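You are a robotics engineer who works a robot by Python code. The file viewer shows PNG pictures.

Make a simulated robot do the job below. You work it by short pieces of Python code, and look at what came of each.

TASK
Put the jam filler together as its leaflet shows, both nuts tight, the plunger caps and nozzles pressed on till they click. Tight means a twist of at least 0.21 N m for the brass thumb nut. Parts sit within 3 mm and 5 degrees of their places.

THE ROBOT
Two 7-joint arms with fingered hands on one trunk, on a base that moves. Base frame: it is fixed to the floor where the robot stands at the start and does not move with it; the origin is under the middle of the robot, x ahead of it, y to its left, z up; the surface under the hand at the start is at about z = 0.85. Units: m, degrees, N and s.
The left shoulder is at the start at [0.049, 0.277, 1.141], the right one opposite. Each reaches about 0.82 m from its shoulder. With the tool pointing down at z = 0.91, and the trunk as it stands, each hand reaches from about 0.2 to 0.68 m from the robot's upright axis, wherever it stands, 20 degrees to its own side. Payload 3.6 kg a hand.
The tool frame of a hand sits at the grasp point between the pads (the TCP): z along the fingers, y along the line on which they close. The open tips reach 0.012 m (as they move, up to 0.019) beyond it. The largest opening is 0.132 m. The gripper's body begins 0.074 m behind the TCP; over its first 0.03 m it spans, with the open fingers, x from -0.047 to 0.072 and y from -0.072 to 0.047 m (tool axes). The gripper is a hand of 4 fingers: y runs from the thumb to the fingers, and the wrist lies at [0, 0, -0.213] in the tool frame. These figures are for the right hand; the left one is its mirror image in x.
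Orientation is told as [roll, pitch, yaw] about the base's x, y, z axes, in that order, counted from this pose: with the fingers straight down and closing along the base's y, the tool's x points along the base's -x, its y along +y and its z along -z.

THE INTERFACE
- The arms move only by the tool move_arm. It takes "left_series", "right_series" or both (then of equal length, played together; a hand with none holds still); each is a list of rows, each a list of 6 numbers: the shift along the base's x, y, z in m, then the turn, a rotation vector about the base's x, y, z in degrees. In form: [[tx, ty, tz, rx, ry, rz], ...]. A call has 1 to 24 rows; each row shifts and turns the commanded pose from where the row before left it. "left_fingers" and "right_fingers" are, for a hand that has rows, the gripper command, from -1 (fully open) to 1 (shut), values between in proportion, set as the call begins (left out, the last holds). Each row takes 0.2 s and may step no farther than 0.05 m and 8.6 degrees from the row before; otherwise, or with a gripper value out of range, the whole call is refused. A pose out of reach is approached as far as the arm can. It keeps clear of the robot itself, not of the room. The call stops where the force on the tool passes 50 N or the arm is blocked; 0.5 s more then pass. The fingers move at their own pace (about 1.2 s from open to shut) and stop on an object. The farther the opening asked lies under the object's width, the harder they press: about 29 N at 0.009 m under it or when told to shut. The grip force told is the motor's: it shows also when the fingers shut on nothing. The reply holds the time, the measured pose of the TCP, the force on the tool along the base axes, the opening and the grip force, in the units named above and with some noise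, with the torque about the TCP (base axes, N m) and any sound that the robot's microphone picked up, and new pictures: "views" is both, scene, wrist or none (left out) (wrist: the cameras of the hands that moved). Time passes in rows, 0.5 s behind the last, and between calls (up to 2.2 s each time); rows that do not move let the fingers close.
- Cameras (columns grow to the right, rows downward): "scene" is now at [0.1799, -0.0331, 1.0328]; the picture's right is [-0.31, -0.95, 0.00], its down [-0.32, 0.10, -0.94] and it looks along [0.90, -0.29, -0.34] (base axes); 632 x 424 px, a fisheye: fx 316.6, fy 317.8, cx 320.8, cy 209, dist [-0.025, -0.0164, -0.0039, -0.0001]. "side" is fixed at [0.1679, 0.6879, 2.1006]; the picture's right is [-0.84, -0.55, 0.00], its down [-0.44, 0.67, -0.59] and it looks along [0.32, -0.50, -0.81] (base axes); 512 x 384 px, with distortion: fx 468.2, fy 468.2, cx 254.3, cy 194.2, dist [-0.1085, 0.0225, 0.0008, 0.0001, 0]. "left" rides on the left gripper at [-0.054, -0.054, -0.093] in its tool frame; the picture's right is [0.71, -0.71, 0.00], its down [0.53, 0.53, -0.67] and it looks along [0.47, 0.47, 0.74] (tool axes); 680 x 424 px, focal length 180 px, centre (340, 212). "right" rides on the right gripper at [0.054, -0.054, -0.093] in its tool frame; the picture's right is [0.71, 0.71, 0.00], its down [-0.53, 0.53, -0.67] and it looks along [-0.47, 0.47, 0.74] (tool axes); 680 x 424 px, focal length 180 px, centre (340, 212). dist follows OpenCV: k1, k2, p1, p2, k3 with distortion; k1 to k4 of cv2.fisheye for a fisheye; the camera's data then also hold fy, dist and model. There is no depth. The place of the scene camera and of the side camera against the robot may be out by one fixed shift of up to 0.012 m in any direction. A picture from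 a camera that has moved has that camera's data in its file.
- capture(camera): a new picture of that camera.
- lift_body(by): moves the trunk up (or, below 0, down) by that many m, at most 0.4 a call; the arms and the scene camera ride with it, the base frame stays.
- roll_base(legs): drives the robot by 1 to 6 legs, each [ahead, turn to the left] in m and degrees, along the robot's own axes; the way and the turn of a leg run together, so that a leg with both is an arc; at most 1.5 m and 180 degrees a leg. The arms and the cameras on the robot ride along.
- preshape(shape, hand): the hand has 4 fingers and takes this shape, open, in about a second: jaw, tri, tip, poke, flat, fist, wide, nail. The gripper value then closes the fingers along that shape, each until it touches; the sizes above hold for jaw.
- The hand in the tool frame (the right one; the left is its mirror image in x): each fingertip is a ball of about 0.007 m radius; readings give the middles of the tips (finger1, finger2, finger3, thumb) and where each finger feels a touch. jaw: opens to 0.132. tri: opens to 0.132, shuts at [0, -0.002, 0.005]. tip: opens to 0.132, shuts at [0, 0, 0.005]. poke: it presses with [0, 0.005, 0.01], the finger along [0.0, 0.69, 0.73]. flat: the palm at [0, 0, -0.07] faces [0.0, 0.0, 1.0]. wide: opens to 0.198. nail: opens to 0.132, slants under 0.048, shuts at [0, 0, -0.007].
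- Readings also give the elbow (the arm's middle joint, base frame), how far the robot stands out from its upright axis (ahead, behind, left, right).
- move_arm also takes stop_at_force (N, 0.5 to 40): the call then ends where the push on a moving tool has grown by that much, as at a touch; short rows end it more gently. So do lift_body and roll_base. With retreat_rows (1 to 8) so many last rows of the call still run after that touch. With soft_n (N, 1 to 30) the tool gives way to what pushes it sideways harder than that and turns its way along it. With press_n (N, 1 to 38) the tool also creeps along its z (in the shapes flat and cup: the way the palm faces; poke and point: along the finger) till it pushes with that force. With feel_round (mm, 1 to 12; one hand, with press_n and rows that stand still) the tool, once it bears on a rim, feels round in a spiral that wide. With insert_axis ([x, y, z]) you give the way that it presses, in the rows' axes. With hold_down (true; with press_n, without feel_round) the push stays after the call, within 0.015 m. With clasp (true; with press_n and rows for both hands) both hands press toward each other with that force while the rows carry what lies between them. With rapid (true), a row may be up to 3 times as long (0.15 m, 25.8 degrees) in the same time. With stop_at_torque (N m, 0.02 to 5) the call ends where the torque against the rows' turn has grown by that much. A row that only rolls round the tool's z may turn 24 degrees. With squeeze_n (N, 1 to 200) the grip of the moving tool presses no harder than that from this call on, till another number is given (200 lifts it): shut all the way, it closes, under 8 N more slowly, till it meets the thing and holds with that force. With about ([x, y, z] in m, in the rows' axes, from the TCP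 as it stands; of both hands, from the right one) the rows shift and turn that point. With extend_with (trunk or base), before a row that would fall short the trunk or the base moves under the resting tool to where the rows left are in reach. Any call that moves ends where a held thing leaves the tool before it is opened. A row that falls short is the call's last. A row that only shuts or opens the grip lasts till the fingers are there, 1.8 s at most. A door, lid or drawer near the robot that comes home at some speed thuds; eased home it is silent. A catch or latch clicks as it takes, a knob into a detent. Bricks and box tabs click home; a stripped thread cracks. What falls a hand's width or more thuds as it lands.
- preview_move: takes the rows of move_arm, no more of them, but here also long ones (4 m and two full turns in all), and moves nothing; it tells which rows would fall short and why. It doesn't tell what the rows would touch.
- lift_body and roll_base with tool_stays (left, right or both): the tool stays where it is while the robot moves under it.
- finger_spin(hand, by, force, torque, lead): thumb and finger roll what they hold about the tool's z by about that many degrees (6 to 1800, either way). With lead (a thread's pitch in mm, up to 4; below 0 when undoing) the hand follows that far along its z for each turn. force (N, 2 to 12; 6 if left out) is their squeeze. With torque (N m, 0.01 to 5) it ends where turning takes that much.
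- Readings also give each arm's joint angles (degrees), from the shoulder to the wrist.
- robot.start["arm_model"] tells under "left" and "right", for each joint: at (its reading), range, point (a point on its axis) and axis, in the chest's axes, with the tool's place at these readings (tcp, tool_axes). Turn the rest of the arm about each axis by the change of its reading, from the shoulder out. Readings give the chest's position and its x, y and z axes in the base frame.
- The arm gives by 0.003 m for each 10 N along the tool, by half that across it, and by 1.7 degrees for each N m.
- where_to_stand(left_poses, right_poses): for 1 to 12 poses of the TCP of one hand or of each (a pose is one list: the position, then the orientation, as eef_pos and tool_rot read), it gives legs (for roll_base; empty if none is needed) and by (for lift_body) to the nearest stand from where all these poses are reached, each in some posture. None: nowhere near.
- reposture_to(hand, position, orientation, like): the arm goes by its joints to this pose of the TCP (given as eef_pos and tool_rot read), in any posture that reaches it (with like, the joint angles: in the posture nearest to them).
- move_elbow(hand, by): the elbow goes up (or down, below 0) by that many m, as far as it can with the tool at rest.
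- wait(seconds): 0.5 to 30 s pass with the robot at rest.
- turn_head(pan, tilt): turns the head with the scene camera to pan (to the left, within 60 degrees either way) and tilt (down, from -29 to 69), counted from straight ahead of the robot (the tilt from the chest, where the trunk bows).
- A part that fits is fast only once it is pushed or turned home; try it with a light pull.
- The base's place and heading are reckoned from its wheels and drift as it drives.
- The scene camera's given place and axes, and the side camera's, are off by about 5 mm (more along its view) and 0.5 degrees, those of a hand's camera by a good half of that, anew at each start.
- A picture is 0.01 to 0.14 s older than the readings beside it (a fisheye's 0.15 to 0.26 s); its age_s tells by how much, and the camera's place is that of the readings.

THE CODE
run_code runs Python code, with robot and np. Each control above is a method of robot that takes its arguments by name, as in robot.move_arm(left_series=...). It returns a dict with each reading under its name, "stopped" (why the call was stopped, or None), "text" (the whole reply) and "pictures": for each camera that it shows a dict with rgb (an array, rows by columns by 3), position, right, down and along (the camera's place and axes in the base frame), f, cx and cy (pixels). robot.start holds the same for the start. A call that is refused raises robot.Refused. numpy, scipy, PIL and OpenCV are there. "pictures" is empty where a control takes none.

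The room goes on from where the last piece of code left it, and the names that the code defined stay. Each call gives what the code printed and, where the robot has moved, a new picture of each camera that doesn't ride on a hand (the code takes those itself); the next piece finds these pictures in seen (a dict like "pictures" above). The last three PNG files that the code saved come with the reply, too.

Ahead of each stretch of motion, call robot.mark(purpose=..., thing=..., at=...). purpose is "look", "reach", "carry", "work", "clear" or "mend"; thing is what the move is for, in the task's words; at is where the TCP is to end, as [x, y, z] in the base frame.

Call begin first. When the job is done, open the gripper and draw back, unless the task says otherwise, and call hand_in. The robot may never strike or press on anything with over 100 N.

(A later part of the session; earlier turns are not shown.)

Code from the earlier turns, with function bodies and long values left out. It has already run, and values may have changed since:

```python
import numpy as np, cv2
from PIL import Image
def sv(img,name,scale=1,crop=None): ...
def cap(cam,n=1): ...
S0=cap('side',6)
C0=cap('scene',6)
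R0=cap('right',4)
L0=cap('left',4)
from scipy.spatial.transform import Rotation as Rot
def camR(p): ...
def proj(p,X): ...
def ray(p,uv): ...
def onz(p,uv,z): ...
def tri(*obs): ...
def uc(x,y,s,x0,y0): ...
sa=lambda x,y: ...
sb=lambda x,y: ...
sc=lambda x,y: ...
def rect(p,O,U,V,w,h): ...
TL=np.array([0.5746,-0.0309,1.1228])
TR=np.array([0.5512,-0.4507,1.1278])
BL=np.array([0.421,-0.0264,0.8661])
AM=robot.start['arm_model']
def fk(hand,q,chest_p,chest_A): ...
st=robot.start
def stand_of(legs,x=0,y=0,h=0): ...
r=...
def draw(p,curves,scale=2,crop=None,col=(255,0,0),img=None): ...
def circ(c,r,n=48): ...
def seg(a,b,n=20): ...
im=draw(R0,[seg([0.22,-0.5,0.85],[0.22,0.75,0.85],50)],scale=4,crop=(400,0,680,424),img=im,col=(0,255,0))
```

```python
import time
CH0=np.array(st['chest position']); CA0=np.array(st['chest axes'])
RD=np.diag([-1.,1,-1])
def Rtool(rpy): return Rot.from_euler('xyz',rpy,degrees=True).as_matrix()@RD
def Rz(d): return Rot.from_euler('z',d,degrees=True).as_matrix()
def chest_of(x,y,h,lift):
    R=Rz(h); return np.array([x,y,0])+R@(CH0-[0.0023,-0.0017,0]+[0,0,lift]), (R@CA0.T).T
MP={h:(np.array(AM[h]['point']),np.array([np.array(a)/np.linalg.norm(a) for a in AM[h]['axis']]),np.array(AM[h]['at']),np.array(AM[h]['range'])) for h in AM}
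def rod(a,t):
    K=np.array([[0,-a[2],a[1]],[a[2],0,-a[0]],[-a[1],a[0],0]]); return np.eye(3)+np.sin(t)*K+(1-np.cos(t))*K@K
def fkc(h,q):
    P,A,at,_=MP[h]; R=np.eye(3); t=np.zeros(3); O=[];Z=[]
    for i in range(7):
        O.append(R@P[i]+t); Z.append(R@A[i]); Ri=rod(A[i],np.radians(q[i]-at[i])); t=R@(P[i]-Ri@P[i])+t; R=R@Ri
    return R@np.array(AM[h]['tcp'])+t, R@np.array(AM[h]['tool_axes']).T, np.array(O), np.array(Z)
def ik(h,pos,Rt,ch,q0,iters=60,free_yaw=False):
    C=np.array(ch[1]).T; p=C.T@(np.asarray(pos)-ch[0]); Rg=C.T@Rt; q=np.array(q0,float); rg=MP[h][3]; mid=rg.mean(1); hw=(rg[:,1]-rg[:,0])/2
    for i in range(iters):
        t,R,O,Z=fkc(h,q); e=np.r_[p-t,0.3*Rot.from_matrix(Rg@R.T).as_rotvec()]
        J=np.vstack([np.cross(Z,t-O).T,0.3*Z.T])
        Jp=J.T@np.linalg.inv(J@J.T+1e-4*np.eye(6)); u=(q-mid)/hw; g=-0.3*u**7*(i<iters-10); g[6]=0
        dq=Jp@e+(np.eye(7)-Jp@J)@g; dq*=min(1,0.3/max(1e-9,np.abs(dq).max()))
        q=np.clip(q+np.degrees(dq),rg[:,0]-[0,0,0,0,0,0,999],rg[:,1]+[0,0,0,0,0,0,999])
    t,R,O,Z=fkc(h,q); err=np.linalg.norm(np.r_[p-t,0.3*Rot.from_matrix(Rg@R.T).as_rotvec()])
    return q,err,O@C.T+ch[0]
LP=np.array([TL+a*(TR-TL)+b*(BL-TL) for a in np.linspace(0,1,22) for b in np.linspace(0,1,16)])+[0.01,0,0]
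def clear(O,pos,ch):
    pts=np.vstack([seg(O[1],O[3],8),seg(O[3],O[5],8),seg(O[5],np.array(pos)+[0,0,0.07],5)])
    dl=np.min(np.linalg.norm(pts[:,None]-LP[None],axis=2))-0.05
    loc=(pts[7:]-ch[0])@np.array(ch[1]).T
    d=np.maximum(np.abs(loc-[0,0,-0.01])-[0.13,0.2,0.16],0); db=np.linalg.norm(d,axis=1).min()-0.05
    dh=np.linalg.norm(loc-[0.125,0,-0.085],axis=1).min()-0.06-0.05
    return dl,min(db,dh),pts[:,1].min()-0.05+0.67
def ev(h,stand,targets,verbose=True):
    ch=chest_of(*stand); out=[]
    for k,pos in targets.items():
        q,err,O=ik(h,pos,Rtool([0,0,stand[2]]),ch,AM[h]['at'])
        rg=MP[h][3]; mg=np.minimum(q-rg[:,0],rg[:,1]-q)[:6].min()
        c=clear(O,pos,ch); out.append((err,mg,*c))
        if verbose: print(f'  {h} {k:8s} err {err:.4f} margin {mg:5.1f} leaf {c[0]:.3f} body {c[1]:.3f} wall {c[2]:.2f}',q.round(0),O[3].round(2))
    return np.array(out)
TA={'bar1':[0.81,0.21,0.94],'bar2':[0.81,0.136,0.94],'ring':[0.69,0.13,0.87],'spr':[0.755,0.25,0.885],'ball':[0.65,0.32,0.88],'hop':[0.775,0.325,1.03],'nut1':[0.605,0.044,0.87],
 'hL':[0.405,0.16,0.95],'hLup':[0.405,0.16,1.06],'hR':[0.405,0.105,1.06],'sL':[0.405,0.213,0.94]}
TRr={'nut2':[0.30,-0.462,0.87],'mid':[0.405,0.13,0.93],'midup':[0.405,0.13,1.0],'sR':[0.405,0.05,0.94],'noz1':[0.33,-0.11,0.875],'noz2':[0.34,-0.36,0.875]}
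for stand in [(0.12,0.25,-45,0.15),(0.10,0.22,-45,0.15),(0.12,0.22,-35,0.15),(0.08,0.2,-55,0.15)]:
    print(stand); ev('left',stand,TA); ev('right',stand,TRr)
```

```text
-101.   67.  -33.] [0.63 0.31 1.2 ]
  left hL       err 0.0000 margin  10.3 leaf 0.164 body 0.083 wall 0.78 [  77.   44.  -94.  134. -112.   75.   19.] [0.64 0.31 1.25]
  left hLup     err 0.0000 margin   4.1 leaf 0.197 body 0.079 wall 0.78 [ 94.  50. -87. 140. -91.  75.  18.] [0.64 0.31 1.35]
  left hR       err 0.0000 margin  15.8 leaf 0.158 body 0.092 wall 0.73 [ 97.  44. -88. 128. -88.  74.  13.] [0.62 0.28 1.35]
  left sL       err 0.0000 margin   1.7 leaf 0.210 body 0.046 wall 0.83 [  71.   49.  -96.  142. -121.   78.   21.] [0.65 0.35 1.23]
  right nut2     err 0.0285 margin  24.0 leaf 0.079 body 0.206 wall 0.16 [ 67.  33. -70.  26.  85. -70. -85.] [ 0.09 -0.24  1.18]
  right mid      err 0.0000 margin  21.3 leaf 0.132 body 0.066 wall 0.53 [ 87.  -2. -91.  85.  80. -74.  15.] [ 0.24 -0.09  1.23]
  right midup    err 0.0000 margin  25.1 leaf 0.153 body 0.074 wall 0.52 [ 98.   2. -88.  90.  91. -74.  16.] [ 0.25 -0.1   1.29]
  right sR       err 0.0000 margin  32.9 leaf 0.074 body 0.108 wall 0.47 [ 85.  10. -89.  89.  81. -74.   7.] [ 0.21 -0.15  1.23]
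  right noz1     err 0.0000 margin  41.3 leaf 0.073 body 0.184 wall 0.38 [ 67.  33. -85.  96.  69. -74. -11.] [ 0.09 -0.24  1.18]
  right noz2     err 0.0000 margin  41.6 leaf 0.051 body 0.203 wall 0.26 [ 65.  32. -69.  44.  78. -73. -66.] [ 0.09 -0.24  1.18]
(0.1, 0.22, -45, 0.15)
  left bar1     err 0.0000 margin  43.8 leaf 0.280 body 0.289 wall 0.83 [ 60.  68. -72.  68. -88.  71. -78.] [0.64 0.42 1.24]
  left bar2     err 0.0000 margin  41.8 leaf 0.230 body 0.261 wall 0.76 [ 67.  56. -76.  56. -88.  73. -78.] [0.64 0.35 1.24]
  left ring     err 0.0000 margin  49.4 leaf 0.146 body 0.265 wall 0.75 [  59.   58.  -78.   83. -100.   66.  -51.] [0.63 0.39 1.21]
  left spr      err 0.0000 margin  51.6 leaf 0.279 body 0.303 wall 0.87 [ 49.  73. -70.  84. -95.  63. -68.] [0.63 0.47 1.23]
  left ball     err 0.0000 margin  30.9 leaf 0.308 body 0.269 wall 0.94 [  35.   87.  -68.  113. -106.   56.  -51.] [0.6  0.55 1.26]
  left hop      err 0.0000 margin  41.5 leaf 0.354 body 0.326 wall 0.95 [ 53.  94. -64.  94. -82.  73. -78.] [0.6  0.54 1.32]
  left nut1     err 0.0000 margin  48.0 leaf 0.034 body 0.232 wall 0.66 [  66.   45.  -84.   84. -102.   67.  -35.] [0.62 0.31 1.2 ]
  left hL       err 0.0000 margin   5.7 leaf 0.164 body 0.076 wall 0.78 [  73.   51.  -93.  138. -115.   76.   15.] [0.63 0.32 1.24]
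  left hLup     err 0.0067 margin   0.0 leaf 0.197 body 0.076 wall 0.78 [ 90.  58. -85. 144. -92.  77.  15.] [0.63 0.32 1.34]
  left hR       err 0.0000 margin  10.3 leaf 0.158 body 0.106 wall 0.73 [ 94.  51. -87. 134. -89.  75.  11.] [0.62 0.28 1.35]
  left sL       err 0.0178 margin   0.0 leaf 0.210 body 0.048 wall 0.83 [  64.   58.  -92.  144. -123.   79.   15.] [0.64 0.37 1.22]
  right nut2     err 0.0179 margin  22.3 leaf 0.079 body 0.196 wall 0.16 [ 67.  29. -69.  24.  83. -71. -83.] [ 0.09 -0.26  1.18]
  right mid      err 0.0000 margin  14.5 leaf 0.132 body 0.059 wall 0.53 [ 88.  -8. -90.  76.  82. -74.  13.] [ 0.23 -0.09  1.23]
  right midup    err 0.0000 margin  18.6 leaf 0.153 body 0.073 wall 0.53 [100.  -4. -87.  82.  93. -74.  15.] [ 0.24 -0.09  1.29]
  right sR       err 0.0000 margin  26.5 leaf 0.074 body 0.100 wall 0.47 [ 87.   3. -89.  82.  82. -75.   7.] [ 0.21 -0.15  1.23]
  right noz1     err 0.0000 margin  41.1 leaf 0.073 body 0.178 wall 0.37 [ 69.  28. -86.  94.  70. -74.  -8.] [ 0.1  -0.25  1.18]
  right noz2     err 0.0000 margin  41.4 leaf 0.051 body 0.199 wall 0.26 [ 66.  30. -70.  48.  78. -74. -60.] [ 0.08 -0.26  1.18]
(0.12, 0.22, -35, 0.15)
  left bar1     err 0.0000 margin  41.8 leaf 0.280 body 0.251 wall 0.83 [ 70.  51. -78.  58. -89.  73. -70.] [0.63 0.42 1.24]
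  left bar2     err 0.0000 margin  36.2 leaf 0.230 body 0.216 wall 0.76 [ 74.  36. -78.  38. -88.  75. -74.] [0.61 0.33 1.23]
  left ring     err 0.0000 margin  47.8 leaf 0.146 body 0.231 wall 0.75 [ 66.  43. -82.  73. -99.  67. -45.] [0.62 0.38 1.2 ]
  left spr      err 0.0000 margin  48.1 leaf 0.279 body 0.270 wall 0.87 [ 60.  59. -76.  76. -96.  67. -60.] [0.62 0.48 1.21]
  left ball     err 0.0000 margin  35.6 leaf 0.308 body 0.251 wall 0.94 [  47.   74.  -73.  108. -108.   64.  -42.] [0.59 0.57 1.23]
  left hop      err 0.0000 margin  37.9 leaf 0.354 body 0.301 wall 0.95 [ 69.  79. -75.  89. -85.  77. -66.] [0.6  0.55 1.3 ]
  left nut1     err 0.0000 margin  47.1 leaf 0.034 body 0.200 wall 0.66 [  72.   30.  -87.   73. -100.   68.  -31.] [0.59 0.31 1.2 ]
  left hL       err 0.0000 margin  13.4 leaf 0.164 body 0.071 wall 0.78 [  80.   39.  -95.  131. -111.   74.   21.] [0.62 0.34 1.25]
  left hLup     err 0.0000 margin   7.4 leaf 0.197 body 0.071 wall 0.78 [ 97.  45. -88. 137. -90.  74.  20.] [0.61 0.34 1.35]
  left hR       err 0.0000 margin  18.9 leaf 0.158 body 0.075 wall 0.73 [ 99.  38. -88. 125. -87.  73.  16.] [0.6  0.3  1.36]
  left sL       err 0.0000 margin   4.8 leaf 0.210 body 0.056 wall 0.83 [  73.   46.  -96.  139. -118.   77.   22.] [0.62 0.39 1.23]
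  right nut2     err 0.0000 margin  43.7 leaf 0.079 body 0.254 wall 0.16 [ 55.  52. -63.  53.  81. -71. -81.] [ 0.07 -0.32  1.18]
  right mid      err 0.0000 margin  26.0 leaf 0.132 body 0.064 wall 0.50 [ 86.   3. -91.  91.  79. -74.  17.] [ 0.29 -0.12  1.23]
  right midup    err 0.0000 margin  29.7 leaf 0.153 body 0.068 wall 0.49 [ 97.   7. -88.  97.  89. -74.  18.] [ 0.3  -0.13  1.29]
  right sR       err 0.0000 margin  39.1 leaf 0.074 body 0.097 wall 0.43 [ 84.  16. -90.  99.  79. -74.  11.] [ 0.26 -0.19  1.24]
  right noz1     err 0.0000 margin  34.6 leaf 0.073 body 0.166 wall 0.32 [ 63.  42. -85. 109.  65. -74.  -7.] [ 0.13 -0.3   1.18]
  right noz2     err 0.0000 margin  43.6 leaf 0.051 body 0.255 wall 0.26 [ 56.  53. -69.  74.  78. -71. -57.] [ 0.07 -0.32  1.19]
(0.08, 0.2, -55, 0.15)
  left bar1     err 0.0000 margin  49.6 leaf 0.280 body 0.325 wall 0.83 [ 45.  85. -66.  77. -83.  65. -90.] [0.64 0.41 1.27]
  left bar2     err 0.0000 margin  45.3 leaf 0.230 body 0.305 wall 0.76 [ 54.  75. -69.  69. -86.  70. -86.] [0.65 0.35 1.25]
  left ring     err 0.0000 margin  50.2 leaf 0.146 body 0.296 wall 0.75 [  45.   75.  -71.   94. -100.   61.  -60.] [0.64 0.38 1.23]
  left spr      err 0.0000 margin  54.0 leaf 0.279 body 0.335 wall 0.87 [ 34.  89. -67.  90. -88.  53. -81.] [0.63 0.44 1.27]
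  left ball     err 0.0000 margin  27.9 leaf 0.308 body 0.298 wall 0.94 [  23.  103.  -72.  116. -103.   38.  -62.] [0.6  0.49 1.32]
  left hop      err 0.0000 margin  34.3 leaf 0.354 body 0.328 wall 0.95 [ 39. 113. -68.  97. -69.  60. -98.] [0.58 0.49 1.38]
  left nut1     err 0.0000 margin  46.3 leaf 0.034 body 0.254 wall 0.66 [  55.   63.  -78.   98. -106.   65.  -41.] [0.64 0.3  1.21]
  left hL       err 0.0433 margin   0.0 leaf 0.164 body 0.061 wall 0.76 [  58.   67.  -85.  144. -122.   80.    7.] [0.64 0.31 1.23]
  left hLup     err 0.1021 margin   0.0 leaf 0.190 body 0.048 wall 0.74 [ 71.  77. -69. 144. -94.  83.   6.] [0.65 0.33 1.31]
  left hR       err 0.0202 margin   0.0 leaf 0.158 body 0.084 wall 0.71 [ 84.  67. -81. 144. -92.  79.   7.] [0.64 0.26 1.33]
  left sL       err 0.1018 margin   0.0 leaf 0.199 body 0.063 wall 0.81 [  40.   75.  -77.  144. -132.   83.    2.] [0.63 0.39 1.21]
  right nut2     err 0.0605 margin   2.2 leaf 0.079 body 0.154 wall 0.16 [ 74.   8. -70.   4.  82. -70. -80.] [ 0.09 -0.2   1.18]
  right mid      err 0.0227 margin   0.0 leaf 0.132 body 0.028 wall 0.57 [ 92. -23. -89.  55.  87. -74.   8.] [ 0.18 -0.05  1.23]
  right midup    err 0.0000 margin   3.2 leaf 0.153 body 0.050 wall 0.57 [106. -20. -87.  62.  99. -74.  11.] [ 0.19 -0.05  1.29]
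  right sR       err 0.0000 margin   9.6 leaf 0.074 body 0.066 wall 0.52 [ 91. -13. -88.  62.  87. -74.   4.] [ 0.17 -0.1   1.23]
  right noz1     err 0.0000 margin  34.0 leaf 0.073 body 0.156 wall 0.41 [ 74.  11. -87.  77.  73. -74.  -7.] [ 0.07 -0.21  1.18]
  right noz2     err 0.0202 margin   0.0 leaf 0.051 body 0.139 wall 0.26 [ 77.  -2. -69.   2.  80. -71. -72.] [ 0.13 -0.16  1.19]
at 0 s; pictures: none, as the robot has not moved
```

```python
TB={'plate':[0.745,-0.467,0.875],'yoke':[0.745,-0.40,0.875],'plateup':[0.72,-0.44,1.19],'cap2':[0.69,-0.278,0.87],'lid':[0.74,-0.118,0.885],'nut2':[0.30,-0.462,0.87],'cap1':[0.28,-0.305,0.87],'noz1':[0.33,-0.11,0.875],'noz2':[0.34,-0.36,0.875],
'hLtop':[0.405,0.16,1.04],'hRtop':[0.405,0.105,1.04],'pinL':[0.335,0.185,0.91],'pinR':[0.335,0.08,0.91],'lidtop':[0.495,0.13,1.04]}
for stand in [(0.13,-0.04,30,0.2),(0.13,-0.08,20,0.2),(0.13,0.0,35,0.25)]:
    print(stand); ev('right',stand,TB); ev('left',stand,{'hop':[0.495,0.13,1.03]})
for stand in [(0.13,0.24,-37,0.15),(0.13,0.23,-35,0.13)]:
    print(stand); a=ev('left',stand,TA,False); b=ev('right',stand,TRr,False); print(a.T); print(b.T)
```

```text
(0.13, -0.04, 30, 0.2)
  right plate    err 0.0000 margin  59.7 leaf 0.026 body 0.328 wall 0.13 [  19.   78.  -49.   62.   96.  -55. -108.] [ 0.51 -0.49  1.25]
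  right yoke     err 0.0000 margin  59.2 leaf 0.026 body 0.324 wall 0.14 [ 24.  77. -53.  71.  89. -56. -94.] [ 0.52 -0.48  1.25]
  right plateup  err 0.0000 margin  30.0 leaf 0.156 body 0.319 wall 0.11 [  42.  117.  -55.   92.  115.  -78. -100.] [ 0.44 -0.51  1.45]
  right cap2     err 0.0000 margin  52.2 leaf 0.010 body 0.299 wall 0.16 [ 30.  74. -60.  92.  74. -58. -64.] [ 0.53 -0.46  1.24]
  right lid      err 0.0000 margin  47.2 leaf 0.031 body 0.257 wall 0.29 [ 50.  53. -67.  74.  74. -68. -59.] [ 0.59 -0.33  1.21]
  right nut2     err 0.0000 margin  14.1 leaf 0.079 body 0.213 wall 0.06 [-20.  95. -83. 130. -26. -37.  15.] [ 0.42 -0.56  1.33]
  right cap1     err 0.0000 margin   0.4 leaf 0.103 body 0.078 wall 0.09 [ -5.  72. -88. 144.  -6. -71.  -0.] [ 0.41 -0.53  1.2 ]
  right noz1     err 0.0000 margin   9.4 leaf -0.024 body 0.008 wall 0.32 [  43.   39. -102.  135.   30.  -86.   22.] [ 0.55 -0.3   1.13]
  right noz2     err 0.0000 margin   3.3 leaf 0.051 body 0.145 wall 0.07 [-11.  88. -76. 141.   2. -52.  -5.] [ 0.43 -0.55  1.29]
  right hLtop    err 0.0000 margin  39.9 leaf 0.150 body 0.104 wall 0.37 [ 92.  17. -89.  99.  87. -75.  10.] [ 0.56 -0.07  1.33]
  right hRtop    err 0.0000 margin  31.9 leaf 0.144 body 0.074 wall 0.36 [ 90.  25. -90. 112.  84. -74.  16.] [ 0.58 -0.11  1.33]
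  right pinL     err 0.0000 margin  22.2 leaf 0.075 body 0.080 wall 0.36 [ 73.  -1. -92.  82.  69. -75.  11.] [ 0.49 -0.04  1.21]
  right pinR     err 0.0000 margin  36.0 leaf 0.039 body 0.046 wall 0.36 [ 70.  13. -97. 108.  60. -76.  24.] [ 0.54 -0.1   1.2 ]
  right lidtop   err 0.0000 margin  39.5 leaf 0.125 body 0.167 wall 0.36 [ 87.  29. -87.  98.  87. -76.  -3.] [ 0.59 -0.13  1.33]
  left hop      err 0.0000 margin  38.2 leaf 0.123 body 0.156 wall 0.75 [ 92.  15. -90.  84. -89.  73.  -3.] [0.32 0.34 1.33]
(0.13, -0.08, 20, 0.2)
  right plate    err 0.0000 margin  51.2 leaf 0.017 body 0.287 wall 0.11 [ 38.  63. -56.  56.  84. -64. -93.] [ 0.49 -0.51  1.22]
  right yoke     err 0.0000 margin  50.3 leaf 0.005 body 0.278 wall 0.13 [ 42.  60. -59.  62.  80. -65. -82.] [ 0.5  -0.49  1.22]
  right plateup  err 0.0000 margin  25.9 leaf 0.156 body 0.318 wall 0.06 [ 72.  94. -67.  88. 102. -89. -79.] [ 0.46 -0.56  1.4 ]
  right cap2     err 0.0000 margin  49.1 leaf -0.012 body 0.262 wall 0.15 [ 46.  56. -67.  80.  72. -66. -56.] [ 0.51 -0.47  1.21]
  right lid      err 0.0000 margin  44.6 leaf 0.006 body 0.194 wall 0.29 [ 61.  30. -70.  49.  74. -70. -59.] [ 0.55 -0.31  1.2 ]
  right nut2     err 0.0000 margin   7.6 leaf 0.079 body 0.180 wall -0.02 [-12.  93. -73. 136.   5. -44.  -6.] [ 0.34 -0.64  1.31]
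  right cap1     err 0.0000 margin   0.6 leaf 0.103 body 0.044 wall 0.05 [ 11.  62. -90. 143.   9. -81.   2.] [ 0.38 -0.57  1.16]
  right noz1     err 0.0000 margin  19.8 leaf 0.005 body 0.027 wall 0.29 [  54.   27. -101.  124.   42.  -82.   26.] [ 0.52 -0.32  1.15]
  right noz2     err 0.0000 margin   2.5 leaf 0.051 body 0.100 wall 0.01 [  6.  78. -75. 142.  20. -65. -10.] [ 0.37 -0.61  1.23]
  right hLtop    err 0.0000 margin  22.5 leaf 0.165 body 0.106 wall 0.30 [ 95.  -0. -87.  76.  91. -76.   4.] [ 0.49 -0.11  1.32]
  right hRtop    err 0.0000 margin  31.9 leaf 0.150 body 0.094 wall 0.30 [ 94.   9. -88.  92.  88. -75.  12.] [ 0.53 -0.15  1.33]
  right pinL     err 0.0000 margin   4.3 leaf 0.139 body 0.044 wall 0.30 [ 76. -19. -90.  56.  73. -74.   3.] [ 0.42 -0.08  1.21]
  right pinR     err 0.0000 margin  23.1 leaf 0.070 body 0.054 wall 0.30 [ 73.   0. -94.  91.  66. -76.  20.] [ 0.49 -0.15  1.21]
  right lidtop   err 0.0000 margin  32.0 leaf 0.125 body 0.158 wall 0.30 [ 91.   9. -86.  74.  90. -77.  -7.] [ 0.53 -0.15  1.32]
  left hop      err 0.0000 margin  42.3 leaf 0.123 body 0.186 wall 0.75 [ 87.  34. -90.  99. -93.  73.  -7.] [0.34 0.36 1.33]
(0.13, 0.0, 35, 0.25)
  right plate    err 0.0000 margin  43.4 leaf 0.030 body 0.321 wall 0.15 [   8.   72.  -42.   45.  103.  -52. -129.] [ 0.52 -0.42  1.26]
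  right yoke     err 0.0000 margin  57.7 leaf 0.040 body 0.326 wall 0.20 [  12.   75.  -50.   60.   98.  -48. -112.] [ 0.53 -0.42  1.28]
  right plateup  err 0.0000 margin  23.6 leaf 0.156 body 0.313 wall 0.16 [  54.  123.  -84.   91.  119.  -65. -115.] [ 0.45 -0.46  1.51]
  right cap2     err 0.0000 margin  57.9 leaf 0.024 body 0.320 wall 0.21 [ 19.  77. -61.  86.  77. -45. -75.] [ 0.54 -0.41  1.29]
  right lid      err 0.0000 margin  54.7 leaf 0.048 body 0.274 wall 0.31 [ 38.  60. -63.  75.  73. -60. -67.] [ 0.59 -0.31  1.25]
  right nut2     err 0.0000 margin  31.0 leaf 0.079 body 0.255 wall 0.12 [-24.  86. -86. 113. -42. -33.  30.] [ 0.43 -0.5   1.34]
  right cap1     err 0.0000 margin  13.7 leaf 0.103 body 0.134 wall 0.14 [-13.  72. -89. 130. -15. -59.   4.] [ 0.43 -0.48  1.26]
  right noz1     err 0.0000 margin  13.5 leaf 0.015 body 0.062 wall 0.29 [ 21.  47. -94. 131.  16. -82.   7.] [ 0.51 -0.33  1.16]
  right noz2     err 0.0000 margin  17.3 leaf 0.051 body 0.197 wall 0.13 [-16.  84. -81. 127. -12. -42.   3.] [ 0.45 -0.49  1.32]
  right hLtop    err 0.0000 margin  34.2 leaf 0.151 body 0.084 wall 0.42 [ 82.  25. -91. 110.  75. -75.  13.] [ 0.59 -0.04  1.34]
  right hRtop    err 0.0000 margin  22.2 leaf 0.140 body 0.067 wall 0.42 [ 79.  32. -93. 122.  71. -75.  18.] [ 0.61 -0.08  1.34]
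  right pinL     err 0.0000 margin  30.0 leaf 0.063 body 0.101 wall 0.42 [ 62.   7. -93.  90.  57. -75.  11.] [ 0.52 -0.02  1.21]
  right pinR     err 0.0000 margin  32.0 leaf 0.030 body 0.063 wall 0.42 [ 56.  20. -98. 112.  47. -79.  21.] [ 0.55 -0.09  1.2 ]
  right lidtop   err 0.0000 margin  34.7 leaf 0.125 body 0.159 wall 0.42 [ 76.  38. -87. 109.  76. -75.  -2.] [ 0.62 -0.12  1.33]
  left hop      err 0.0000 margin  23.3 leaf 0.123 body 0.119 wall 0.75 [ 88.   0. -91.  70. -93.  71.  -2.] [0.31 0.33 1.34]
(0.13, 0.24, -37, 0.15)
[[ 0.      0.      0.      0.      0.      0.      0.      0.      0.      0.      0.    ]
 [42.1679 40.2648 47.8138 48.2781 33.0114 38.1953 47.0579 14.9976  9.0141 20.8974  6.0235]
 [ 0.2799  0.2305  0.1464  0.2795  0.3082  0.3538  0.0338  0.1637  0.1968  0.1576  0.2096]
 [ 0.2555  0.222   0.2315  0.2728  0.241   0.3012  0.1985  0.0633  0.063   0.073   0.0544]
 [ 0.83    0.756   0.75    0.87    0.94    0.945   0.664   0.78    0.78    0.725   0.833 ]]
[[ 0.      0.      0.      0.      0.      0.    ]
 [39.3529 28.1747 31.8345 40.6383 35.7685 43.2599]
 [ 0.0787  0.1323  0.1534  0.0742  0.0729  0.0507]
 [ 0.2408  0.0627  0.0656  0.0991  0.1724  0.2492]
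 [ 0.158   0.4999  0.496   0.4371  0.3408  0.26  ]]
(0.13, 0.23, -35, 0.13)
[[ 0.      0.      0.      0.      0.      0.      0.      0.      0.      0.      0.    ]
 [40.5924 38.689  46.2655 46.4504 31.9256 36.4368 45.7314 13.1082  8.5797 20.3862  3.9278]
 [ 0.2799  0.2305  0.1464  0.2795  0.3082  0.3538  0.0338  0.1637  0.1968  0.1576  0.2096]
 [ 0.2534  0.2205  0.2325  0.2724  0.2424  0.2976  0.2005  0.0594  0.0595  0.0677  0.0528]
 [ 0.83    0.756   0.75    0.87    0.94    0.945   0.664   0.78    0.78    0.725   0.833 ]]
[[ 0.      0.      0.      0.      0.      0.    ]
 [42.3178 29.3719 33.129  40.7037 30.6517 42.5527]
 [ 0.0787  0.1323  0.1534  0.0742  0.0729  0.0507]
 [ 0.2625  0.058   0.0624  0.0915  0.1657  0.2638]
 [ 0.158   0.4932  0.4906  0.4276  0.3227  0.26  ]]
at 0 s; pictures: none, as the robot has not moved
```

```python
LOG=[]; cur={}
def upd(r,show=True,h=None):
    global cur
    cur=r; LOG.append({k:v for k,v in r.items() if k!='pictures'})
    if show: print(r['text'])
    return r
robot.mark(purpose='reach',thing='green clamp plate',at=[0.745,-0.467,0.875])
r=upd(robot.lift_body(by=0.25),False); print(r['stopped'],r['chest position'],r['chest axes'],r['right_eef_pos'],r['left_eef_pos'])
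r=upd(robot.roll_base(legs=[[0,-25],[0.135,0],[0,57]]))
```

```text
None [0.0006, -0.0014, 1.371] [[1.0, 0.0, -0.0012], [0.0, 1.0, -0.0001], [0.0012, 0.0001, 1.0]] [0.4065, -0.1015, 1.3152] [0.4333, 0.3533, 1.3822]
clock: 9.4
left_eef_pos: [0.3213, 0.4444, 1.384]
left_tool_rot: [-0.1, 0.1, 31.9]
left_ft_force: [0.3, 0.2, -0.6]
left_moment: [-0.01, 0.0, 0.01]
left_gripper_width: 0.1319
left_grip_force: 0.1
left_shape: jaw
left_fingertips: [[-0.0735, -0.0001, 0.005], [0.0003, 0.0731, 0.0049], [0.0735, -0.0006, 0.0045], [-0.0003, -0.0734, 0.0057]]
left_joint angles: [85.1, 74.2, -49.5, 94.6, -74.7, 115.3, -45.5]
left_elbow: [0.0671, 0.4747, 1.467]
right_eef_pos: [0.5394, 0.0421, 1.3159]
right_tool_rot: [0.0, 0.0, 31.9]
right_ft_force: [-0.1, -0.3, 0.3]
right_moment: [-0.03, 0.02, -0.01]
right_gripper_width: 0.1318
right_grip_force: 0.0
right_shape: jaw
right_fingertips: [[0.0723, 0.001, 0.0051], [0.0003, 0.0721, 0.0052], [-0.0716, 0.0004, 0.0049], [0.0002, -0.0733, 0.0047]]
right_joint angles: [85.1, 36.1, -47.1, 100.4, 96.0, -114.5, -7.5]
right_elbow: [0.6232, -0.2072, 1.4085]
trunk travel left (down, up): [-0.649, 0.027]
robot x, y, heading: [0.139, -0.0847, 31.8]
stands out: [0.514, 0.251, 0.585, 0.423]
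chest position: [0.1411, -0.0861, 1.3702]
chest axes: [[0.8496, 0.5274, -0.0006], [-0.5274, 0.8496, -0.0001], [0.0005, 0.0004, 1.0]]
head pan, tilt: [-17.9, 19.7]
at 9 s; pictures: scene, side
```

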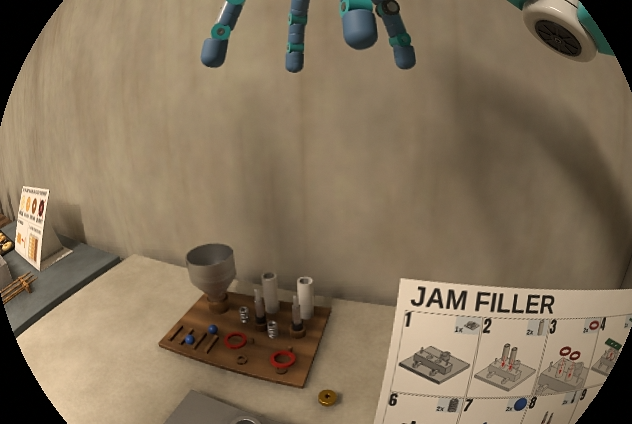

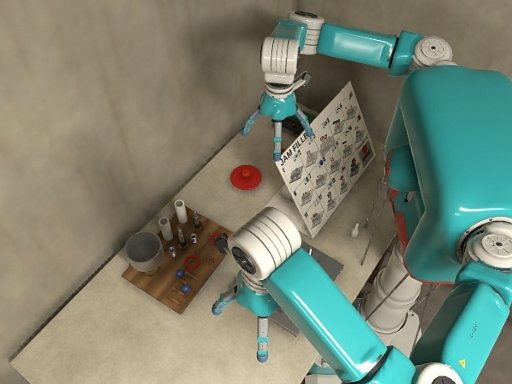

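```python
PIC={'S0':S0,'C0':C0,'R0':R0,'L0':L0}
def snap(name,cam,n=4):
    p=cap(cam,n); p['cam']=cam; p['state']=LOG[-1]; PIC[name]=p; return p
for k,c in (('S0','side'),('C0','scene'),('R0','right'),('L0','left')): PIC[k]['cam']=c; PIC[k]['state']={k:v for k,v in st.items() if k!='pictures'}
snap('C1','scene')
robot.mark(purpose='look',thing='jam filler base',at=list(cur['right_eef_pos']))
upd(robot.turn_head(pan=0,tilt=55),False)
snap('C2','scene',6); snap('R1','right'); snap('L1','left'); snap('S1','side',6)
sv(PIC['C2']['rgb'],'a.png',2.5); sv(PIC['R1']['rgb'],'b.png',2); sv(PIC['L1']['rgb'],'c.png',2)
print({k:v for k,v in PIC['C2'].items() if k not in('rgb','state')})
```

```text
{'position': array([ 0.2742, -0.0028,  1.2246]), 'right': array([ 0.5275, -0.8496,  0.0001]), 'down': array([-0.6957, -0.432 , -0.5739]), 'along': array([ 0.4876,  0.3027, -0.8189]), 'f': 316.6, 'cx': 320.8, 'cy': 209.0, 'fy': 317.8, 'dist': array([-0.025 , -0.0164, -0.0039, -0.0001]), 'model': 'fisheye', 'age_s': 0.189, 'cam': 'scene'}
at 11 s; pictures: scene, side, a.png, b.png, c.png
```

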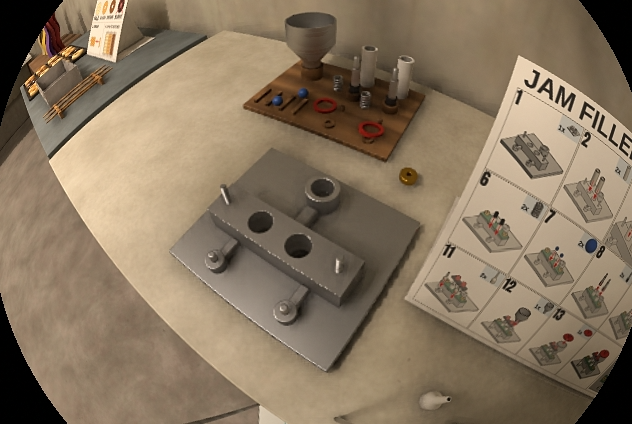

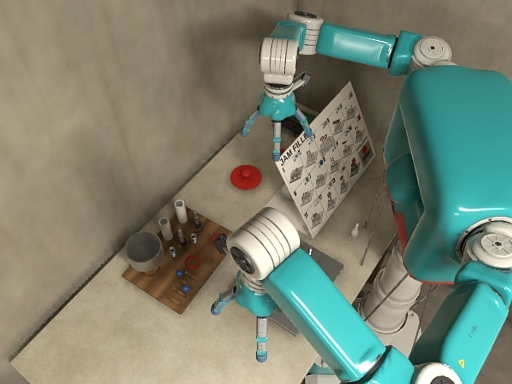

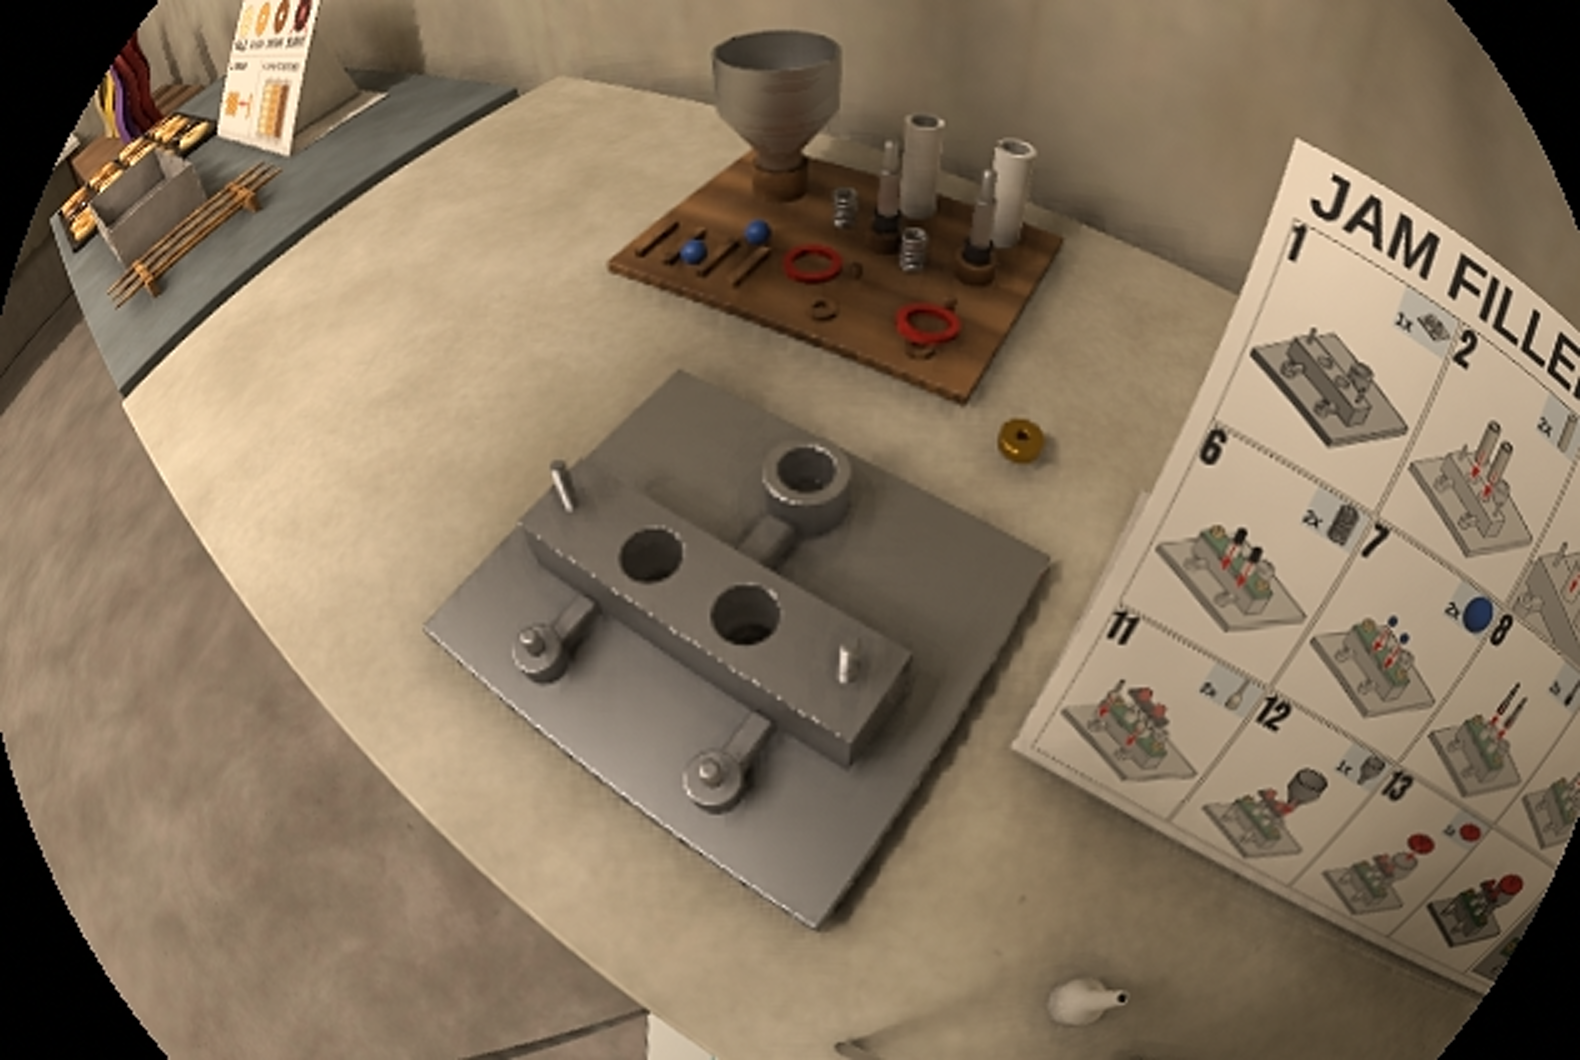

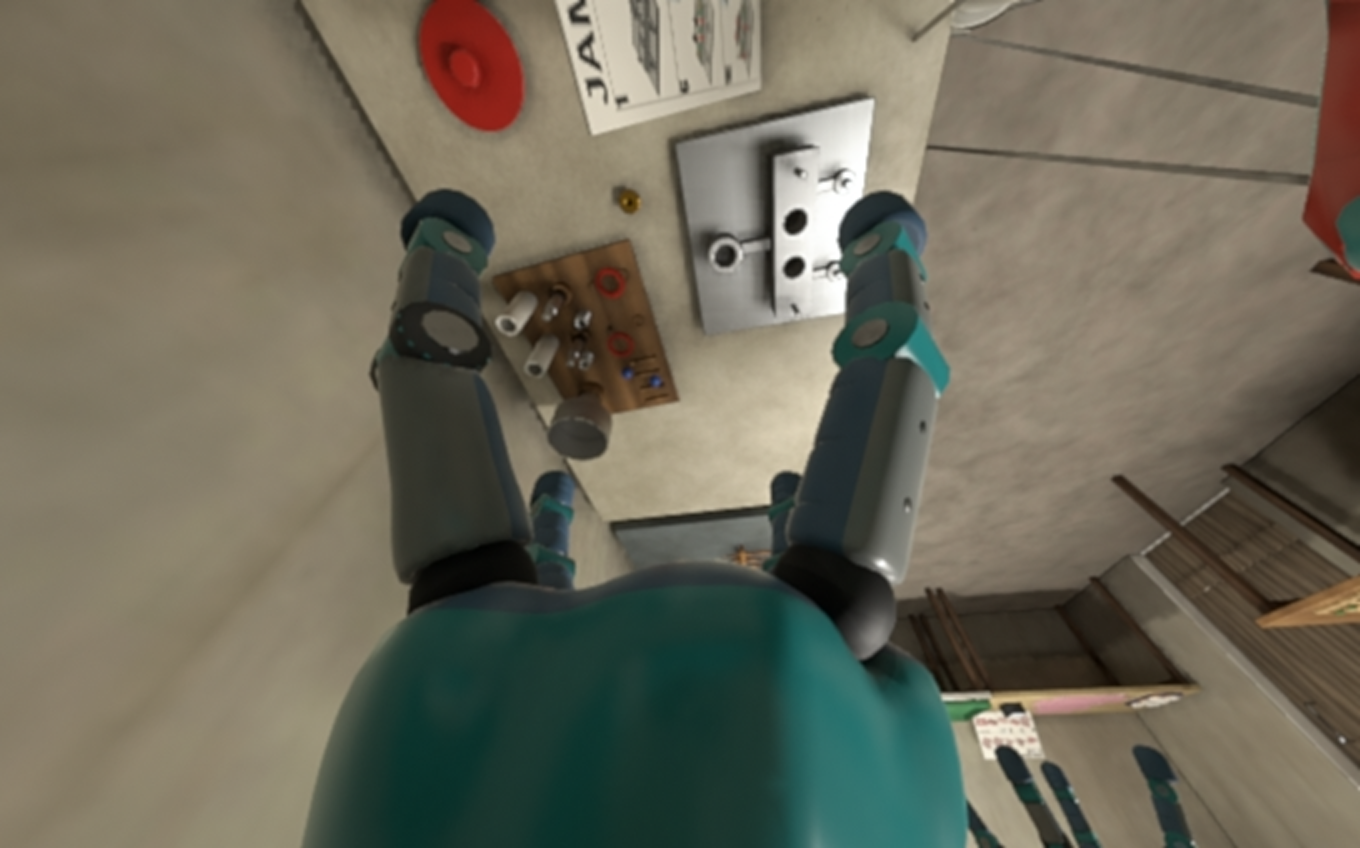

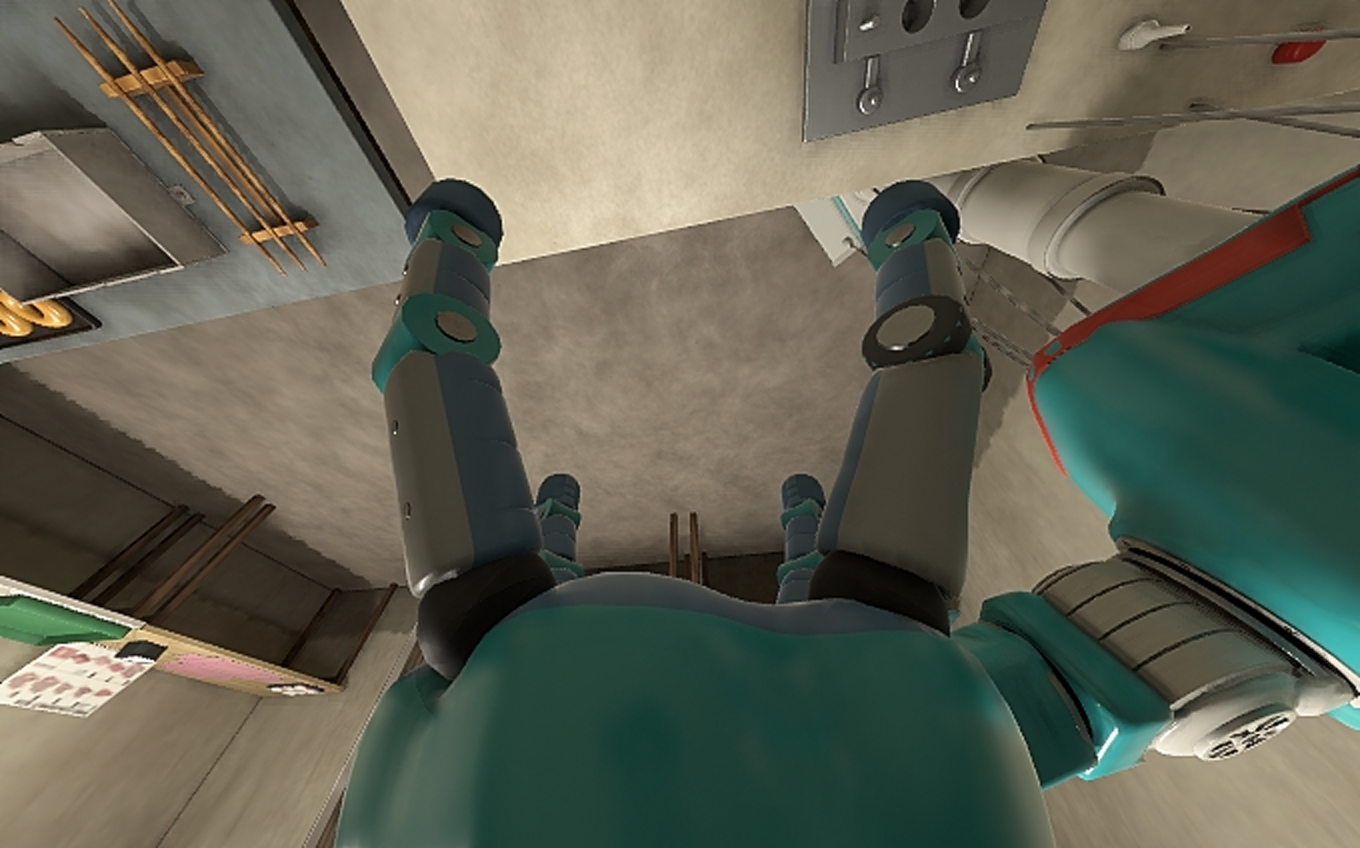

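```python
def P(h): return np.array(cur[h+'_eef_pos'],float)
def RT(h,s=None): return Rtool((s or cur)[h+'_tool_rot'])
def fing(w): return float(np.clip(1-w/0.066,-1,1))
def path_rows(p0,R0,wps,R1,vmax=0.04,wmax=7.5,blend=0.05,nmin=1,rot_span=(0,1)):
    pts=[np.array(p0,float)]+[np.array(w,float) for w in wps]; poly=[pts[0]]
    for i in range(1,len(pts)-1):
        a,b,c=pts[i-1],pts[i],pts[i+1]; la=np.linalg.norm(b-a); lc=np.linalg.norm(c-b)
        bl=blend[i-1] if hasattr(blend,'__len__') else blend
        ra=min(bl,la*(0.5 if i>1 else 0.9)); rc=min(bl,lc*(0.5 if i<len(pts)-2 else 0.9))
        s=b+(a-b)/la*ra; e=b+(c-b)/lc*rc
        for t in np.linspace(0,1,12): poly.append((1-t)**2*s+2*t*(1-t)*b+t*t*e)
    poly.append(pts[-1]); poly=np.array(poly); L=np.r_[0,np.cumsum(np.linalg.norm(np.diff(poly,axis=0),axis=1)+1e-9)]
    rv=Rot.from_matrix(R1@R0.T).as_rotvec(degrees=True) if not (isinstance(R1,np.ndarray) and R1.shape==(3,)) else R1
    for n in range(nmin,80):
        k=min(3,(n+1)//2); v=np.minimum(np.minimum(np.arange(1,n+1),np.arange(n,0,-1)),k).astype(float); s=np.r_[0,np.cumsum(v)/v.sum()]
        X=np.stack([np.interp(s*L[-1],L,poly[:,j]) for j in range(3)],1); u=np.clip((s-rot_span[0])/(rot_span[1]-rot_span[0]),0,1)
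        d=np.diff(X,axis=0); w=np.diff(u)[:,None]*rv
        if np.linalg.norm(d,axis=1).max()<=vmax and np.linalg.norm(w,axis=1).max()<=wmax: break
    return np.hstack([d,w]).tolist()
def status(h):
    c=cur; print(f"t={c['clock']} stopped={c['stopped']} {h} pos={c[h+'_eef_pos']} rot={c[h+'_tool_rot']} F={c[h+'_ft_force']} M={c[h+'_moment']} w={c[h+'_gripper_width']} grip={c[h+'_grip_force']} elbow={c[h+'_elbow']} q={c[h+'_joint angles']}")
    known=('clock','left_','right_','trunk travel','robot x','stands out','chest','head pan')
    for ln in c['text'].split('\n'):
        if not ln.startswith(known) or (ln.startswith(h+'_') and ln.split(':')[0][len(h)+1:] not in ('eef_pos','tool_rot','ft_force','moment','gripper_width','grip_force','shape','joint angles','elbow')): print('   ',ln)
def mv(h,rows,f=None,show=True,**kw):
    rows=[list(map(float,r))+[0.0]*(6-len(r)) for r in rows]
    for i in range(0,len(rows),24):
        a={h+'_series':rows[i:i+24]}
        if f is not None: a[h+'_fingers']=f
        upd(robot.move_arm(**a,**kw),False)
        if cur['stopped']: break
    if show: status(h)
    return cur
def go(h,wps,yaw=None,f=None,rpy=None,vmax=0.045,wmax=8.2,blend=0.05,nmin=1,rot_span=(0,1),dry=False,show=True,**kw):
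    if np.ndim(wps[0])==0: wps=[wps]
    R1=Rtool(rpy) if rpy is not None else Rtool([0,0,yaw if yaw is not None else cur[h+'_tool_rot'][2]])
    rows=path_rows(P(h),RT(h),wps,R1,vmax,wmax,blend,nmin,rot_span)
    if dry:
        print(len(rows),'rows',robot.preview_move(**{h+'_series':rows[:24]})['text']); return rows
    return mv(h,rows,f,show,**kw)
def armclear(h):
    ch=(np.array(cur['chest position']),np.array(cur['chest axes'])); t,R,O,Z=fkc(h,cur[h+'_joint angles']); O=O@ch[1]+ch[0]
    return np.round(clear(O,P(h),ch),3)
_=go('right',[[0.72,-0.36,1.23],[0.745,-0.462,1.16],[0.745,-0.462,1.08]],yaw=-45,dry=True)
```

```text
17 rows every row is in reach
right fingertips at the last pose, as now bent (base frame): [[0.693, -0.412, 1.077], [0.795, -0.412, 1.077], [0.794, -0.514, 1.077], [0.692, -0.514, 1.077]]
at 11 s; pictures: scene, side
```

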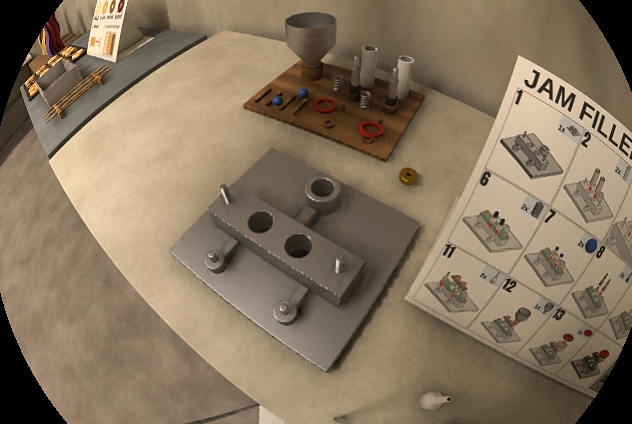

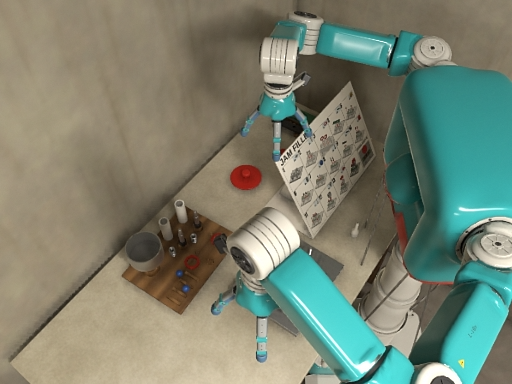

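```python
def onx(p,uv,x):
    d=ray(p,uv); o=np.asarray(p['position']); return o+d*(x-o[0])/d[0]
print('corner by side', onx(S0,sb(490,100),0.89), onx(S0,sb(490,100),0.93))
print('corner tri', tri((S0,sb(490,100)),(C0,uc(1040,80,4,200,20))))
d=ray(C0,uc(1040,80,4,200,20)); print([onx(C0,uc(1040,80,4,200,20),x) for x in (0.89,0.93)])
```

```text
corner by side [ 0.89   -0.7069  0.7593] [ 0.93   -0.7841  0.685 ]
corner tri (array([ 0.651 , -0.3803,  1.1368]), [0.0679, 0.0679])
[array([ 0.89  , -0.6887,  1.2417]), array([ 0.93  , -0.7256,  1.2534])]
at 11 s; pictures: none, as the robot has not moved
```

```python
robot.mark(purpose='reach',thing='green clamp plate',at=[0.745,-0.467,0.875])
go('right',[[0.72,-0.36,1.23],[0.745,-0.462,1.16],[0.745,-0.462,1.08]],yaw=-45,f=fing(0.105)); print(armclear('right'))
snap('R2','right'); sv(PIC['R2']['rgb'],'a.png',2)
```

```text
t=15.3 stopped=None right pos=[0.7437, -0.4627, 1.0831] rot=[-0.2, 0.0, -44.8] F=[-0.3, -0.2, 0.0] M=[0.0, -0.02, 0.0] w=0.1022 grip=0.2 elbow=[0.5063, -0.5475, 1.4417] q=[38.4, 104.0, -70.4, 91.6, 106.2, -58.2, -18.6]
    right_fingertips: [[0.0583, 0.0007, 0.0045], [-0.0002, 0.0592, 0.0051], [-0.0593, -0.0001, 0.005], [0.0002, -0.0591, 0.0052]]
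    right joints allow a turn about the tool's z of: [190.0, -150.0]
[0.135 0.336 0.072]
at 15 s; pictures: scene, side, a.png
```

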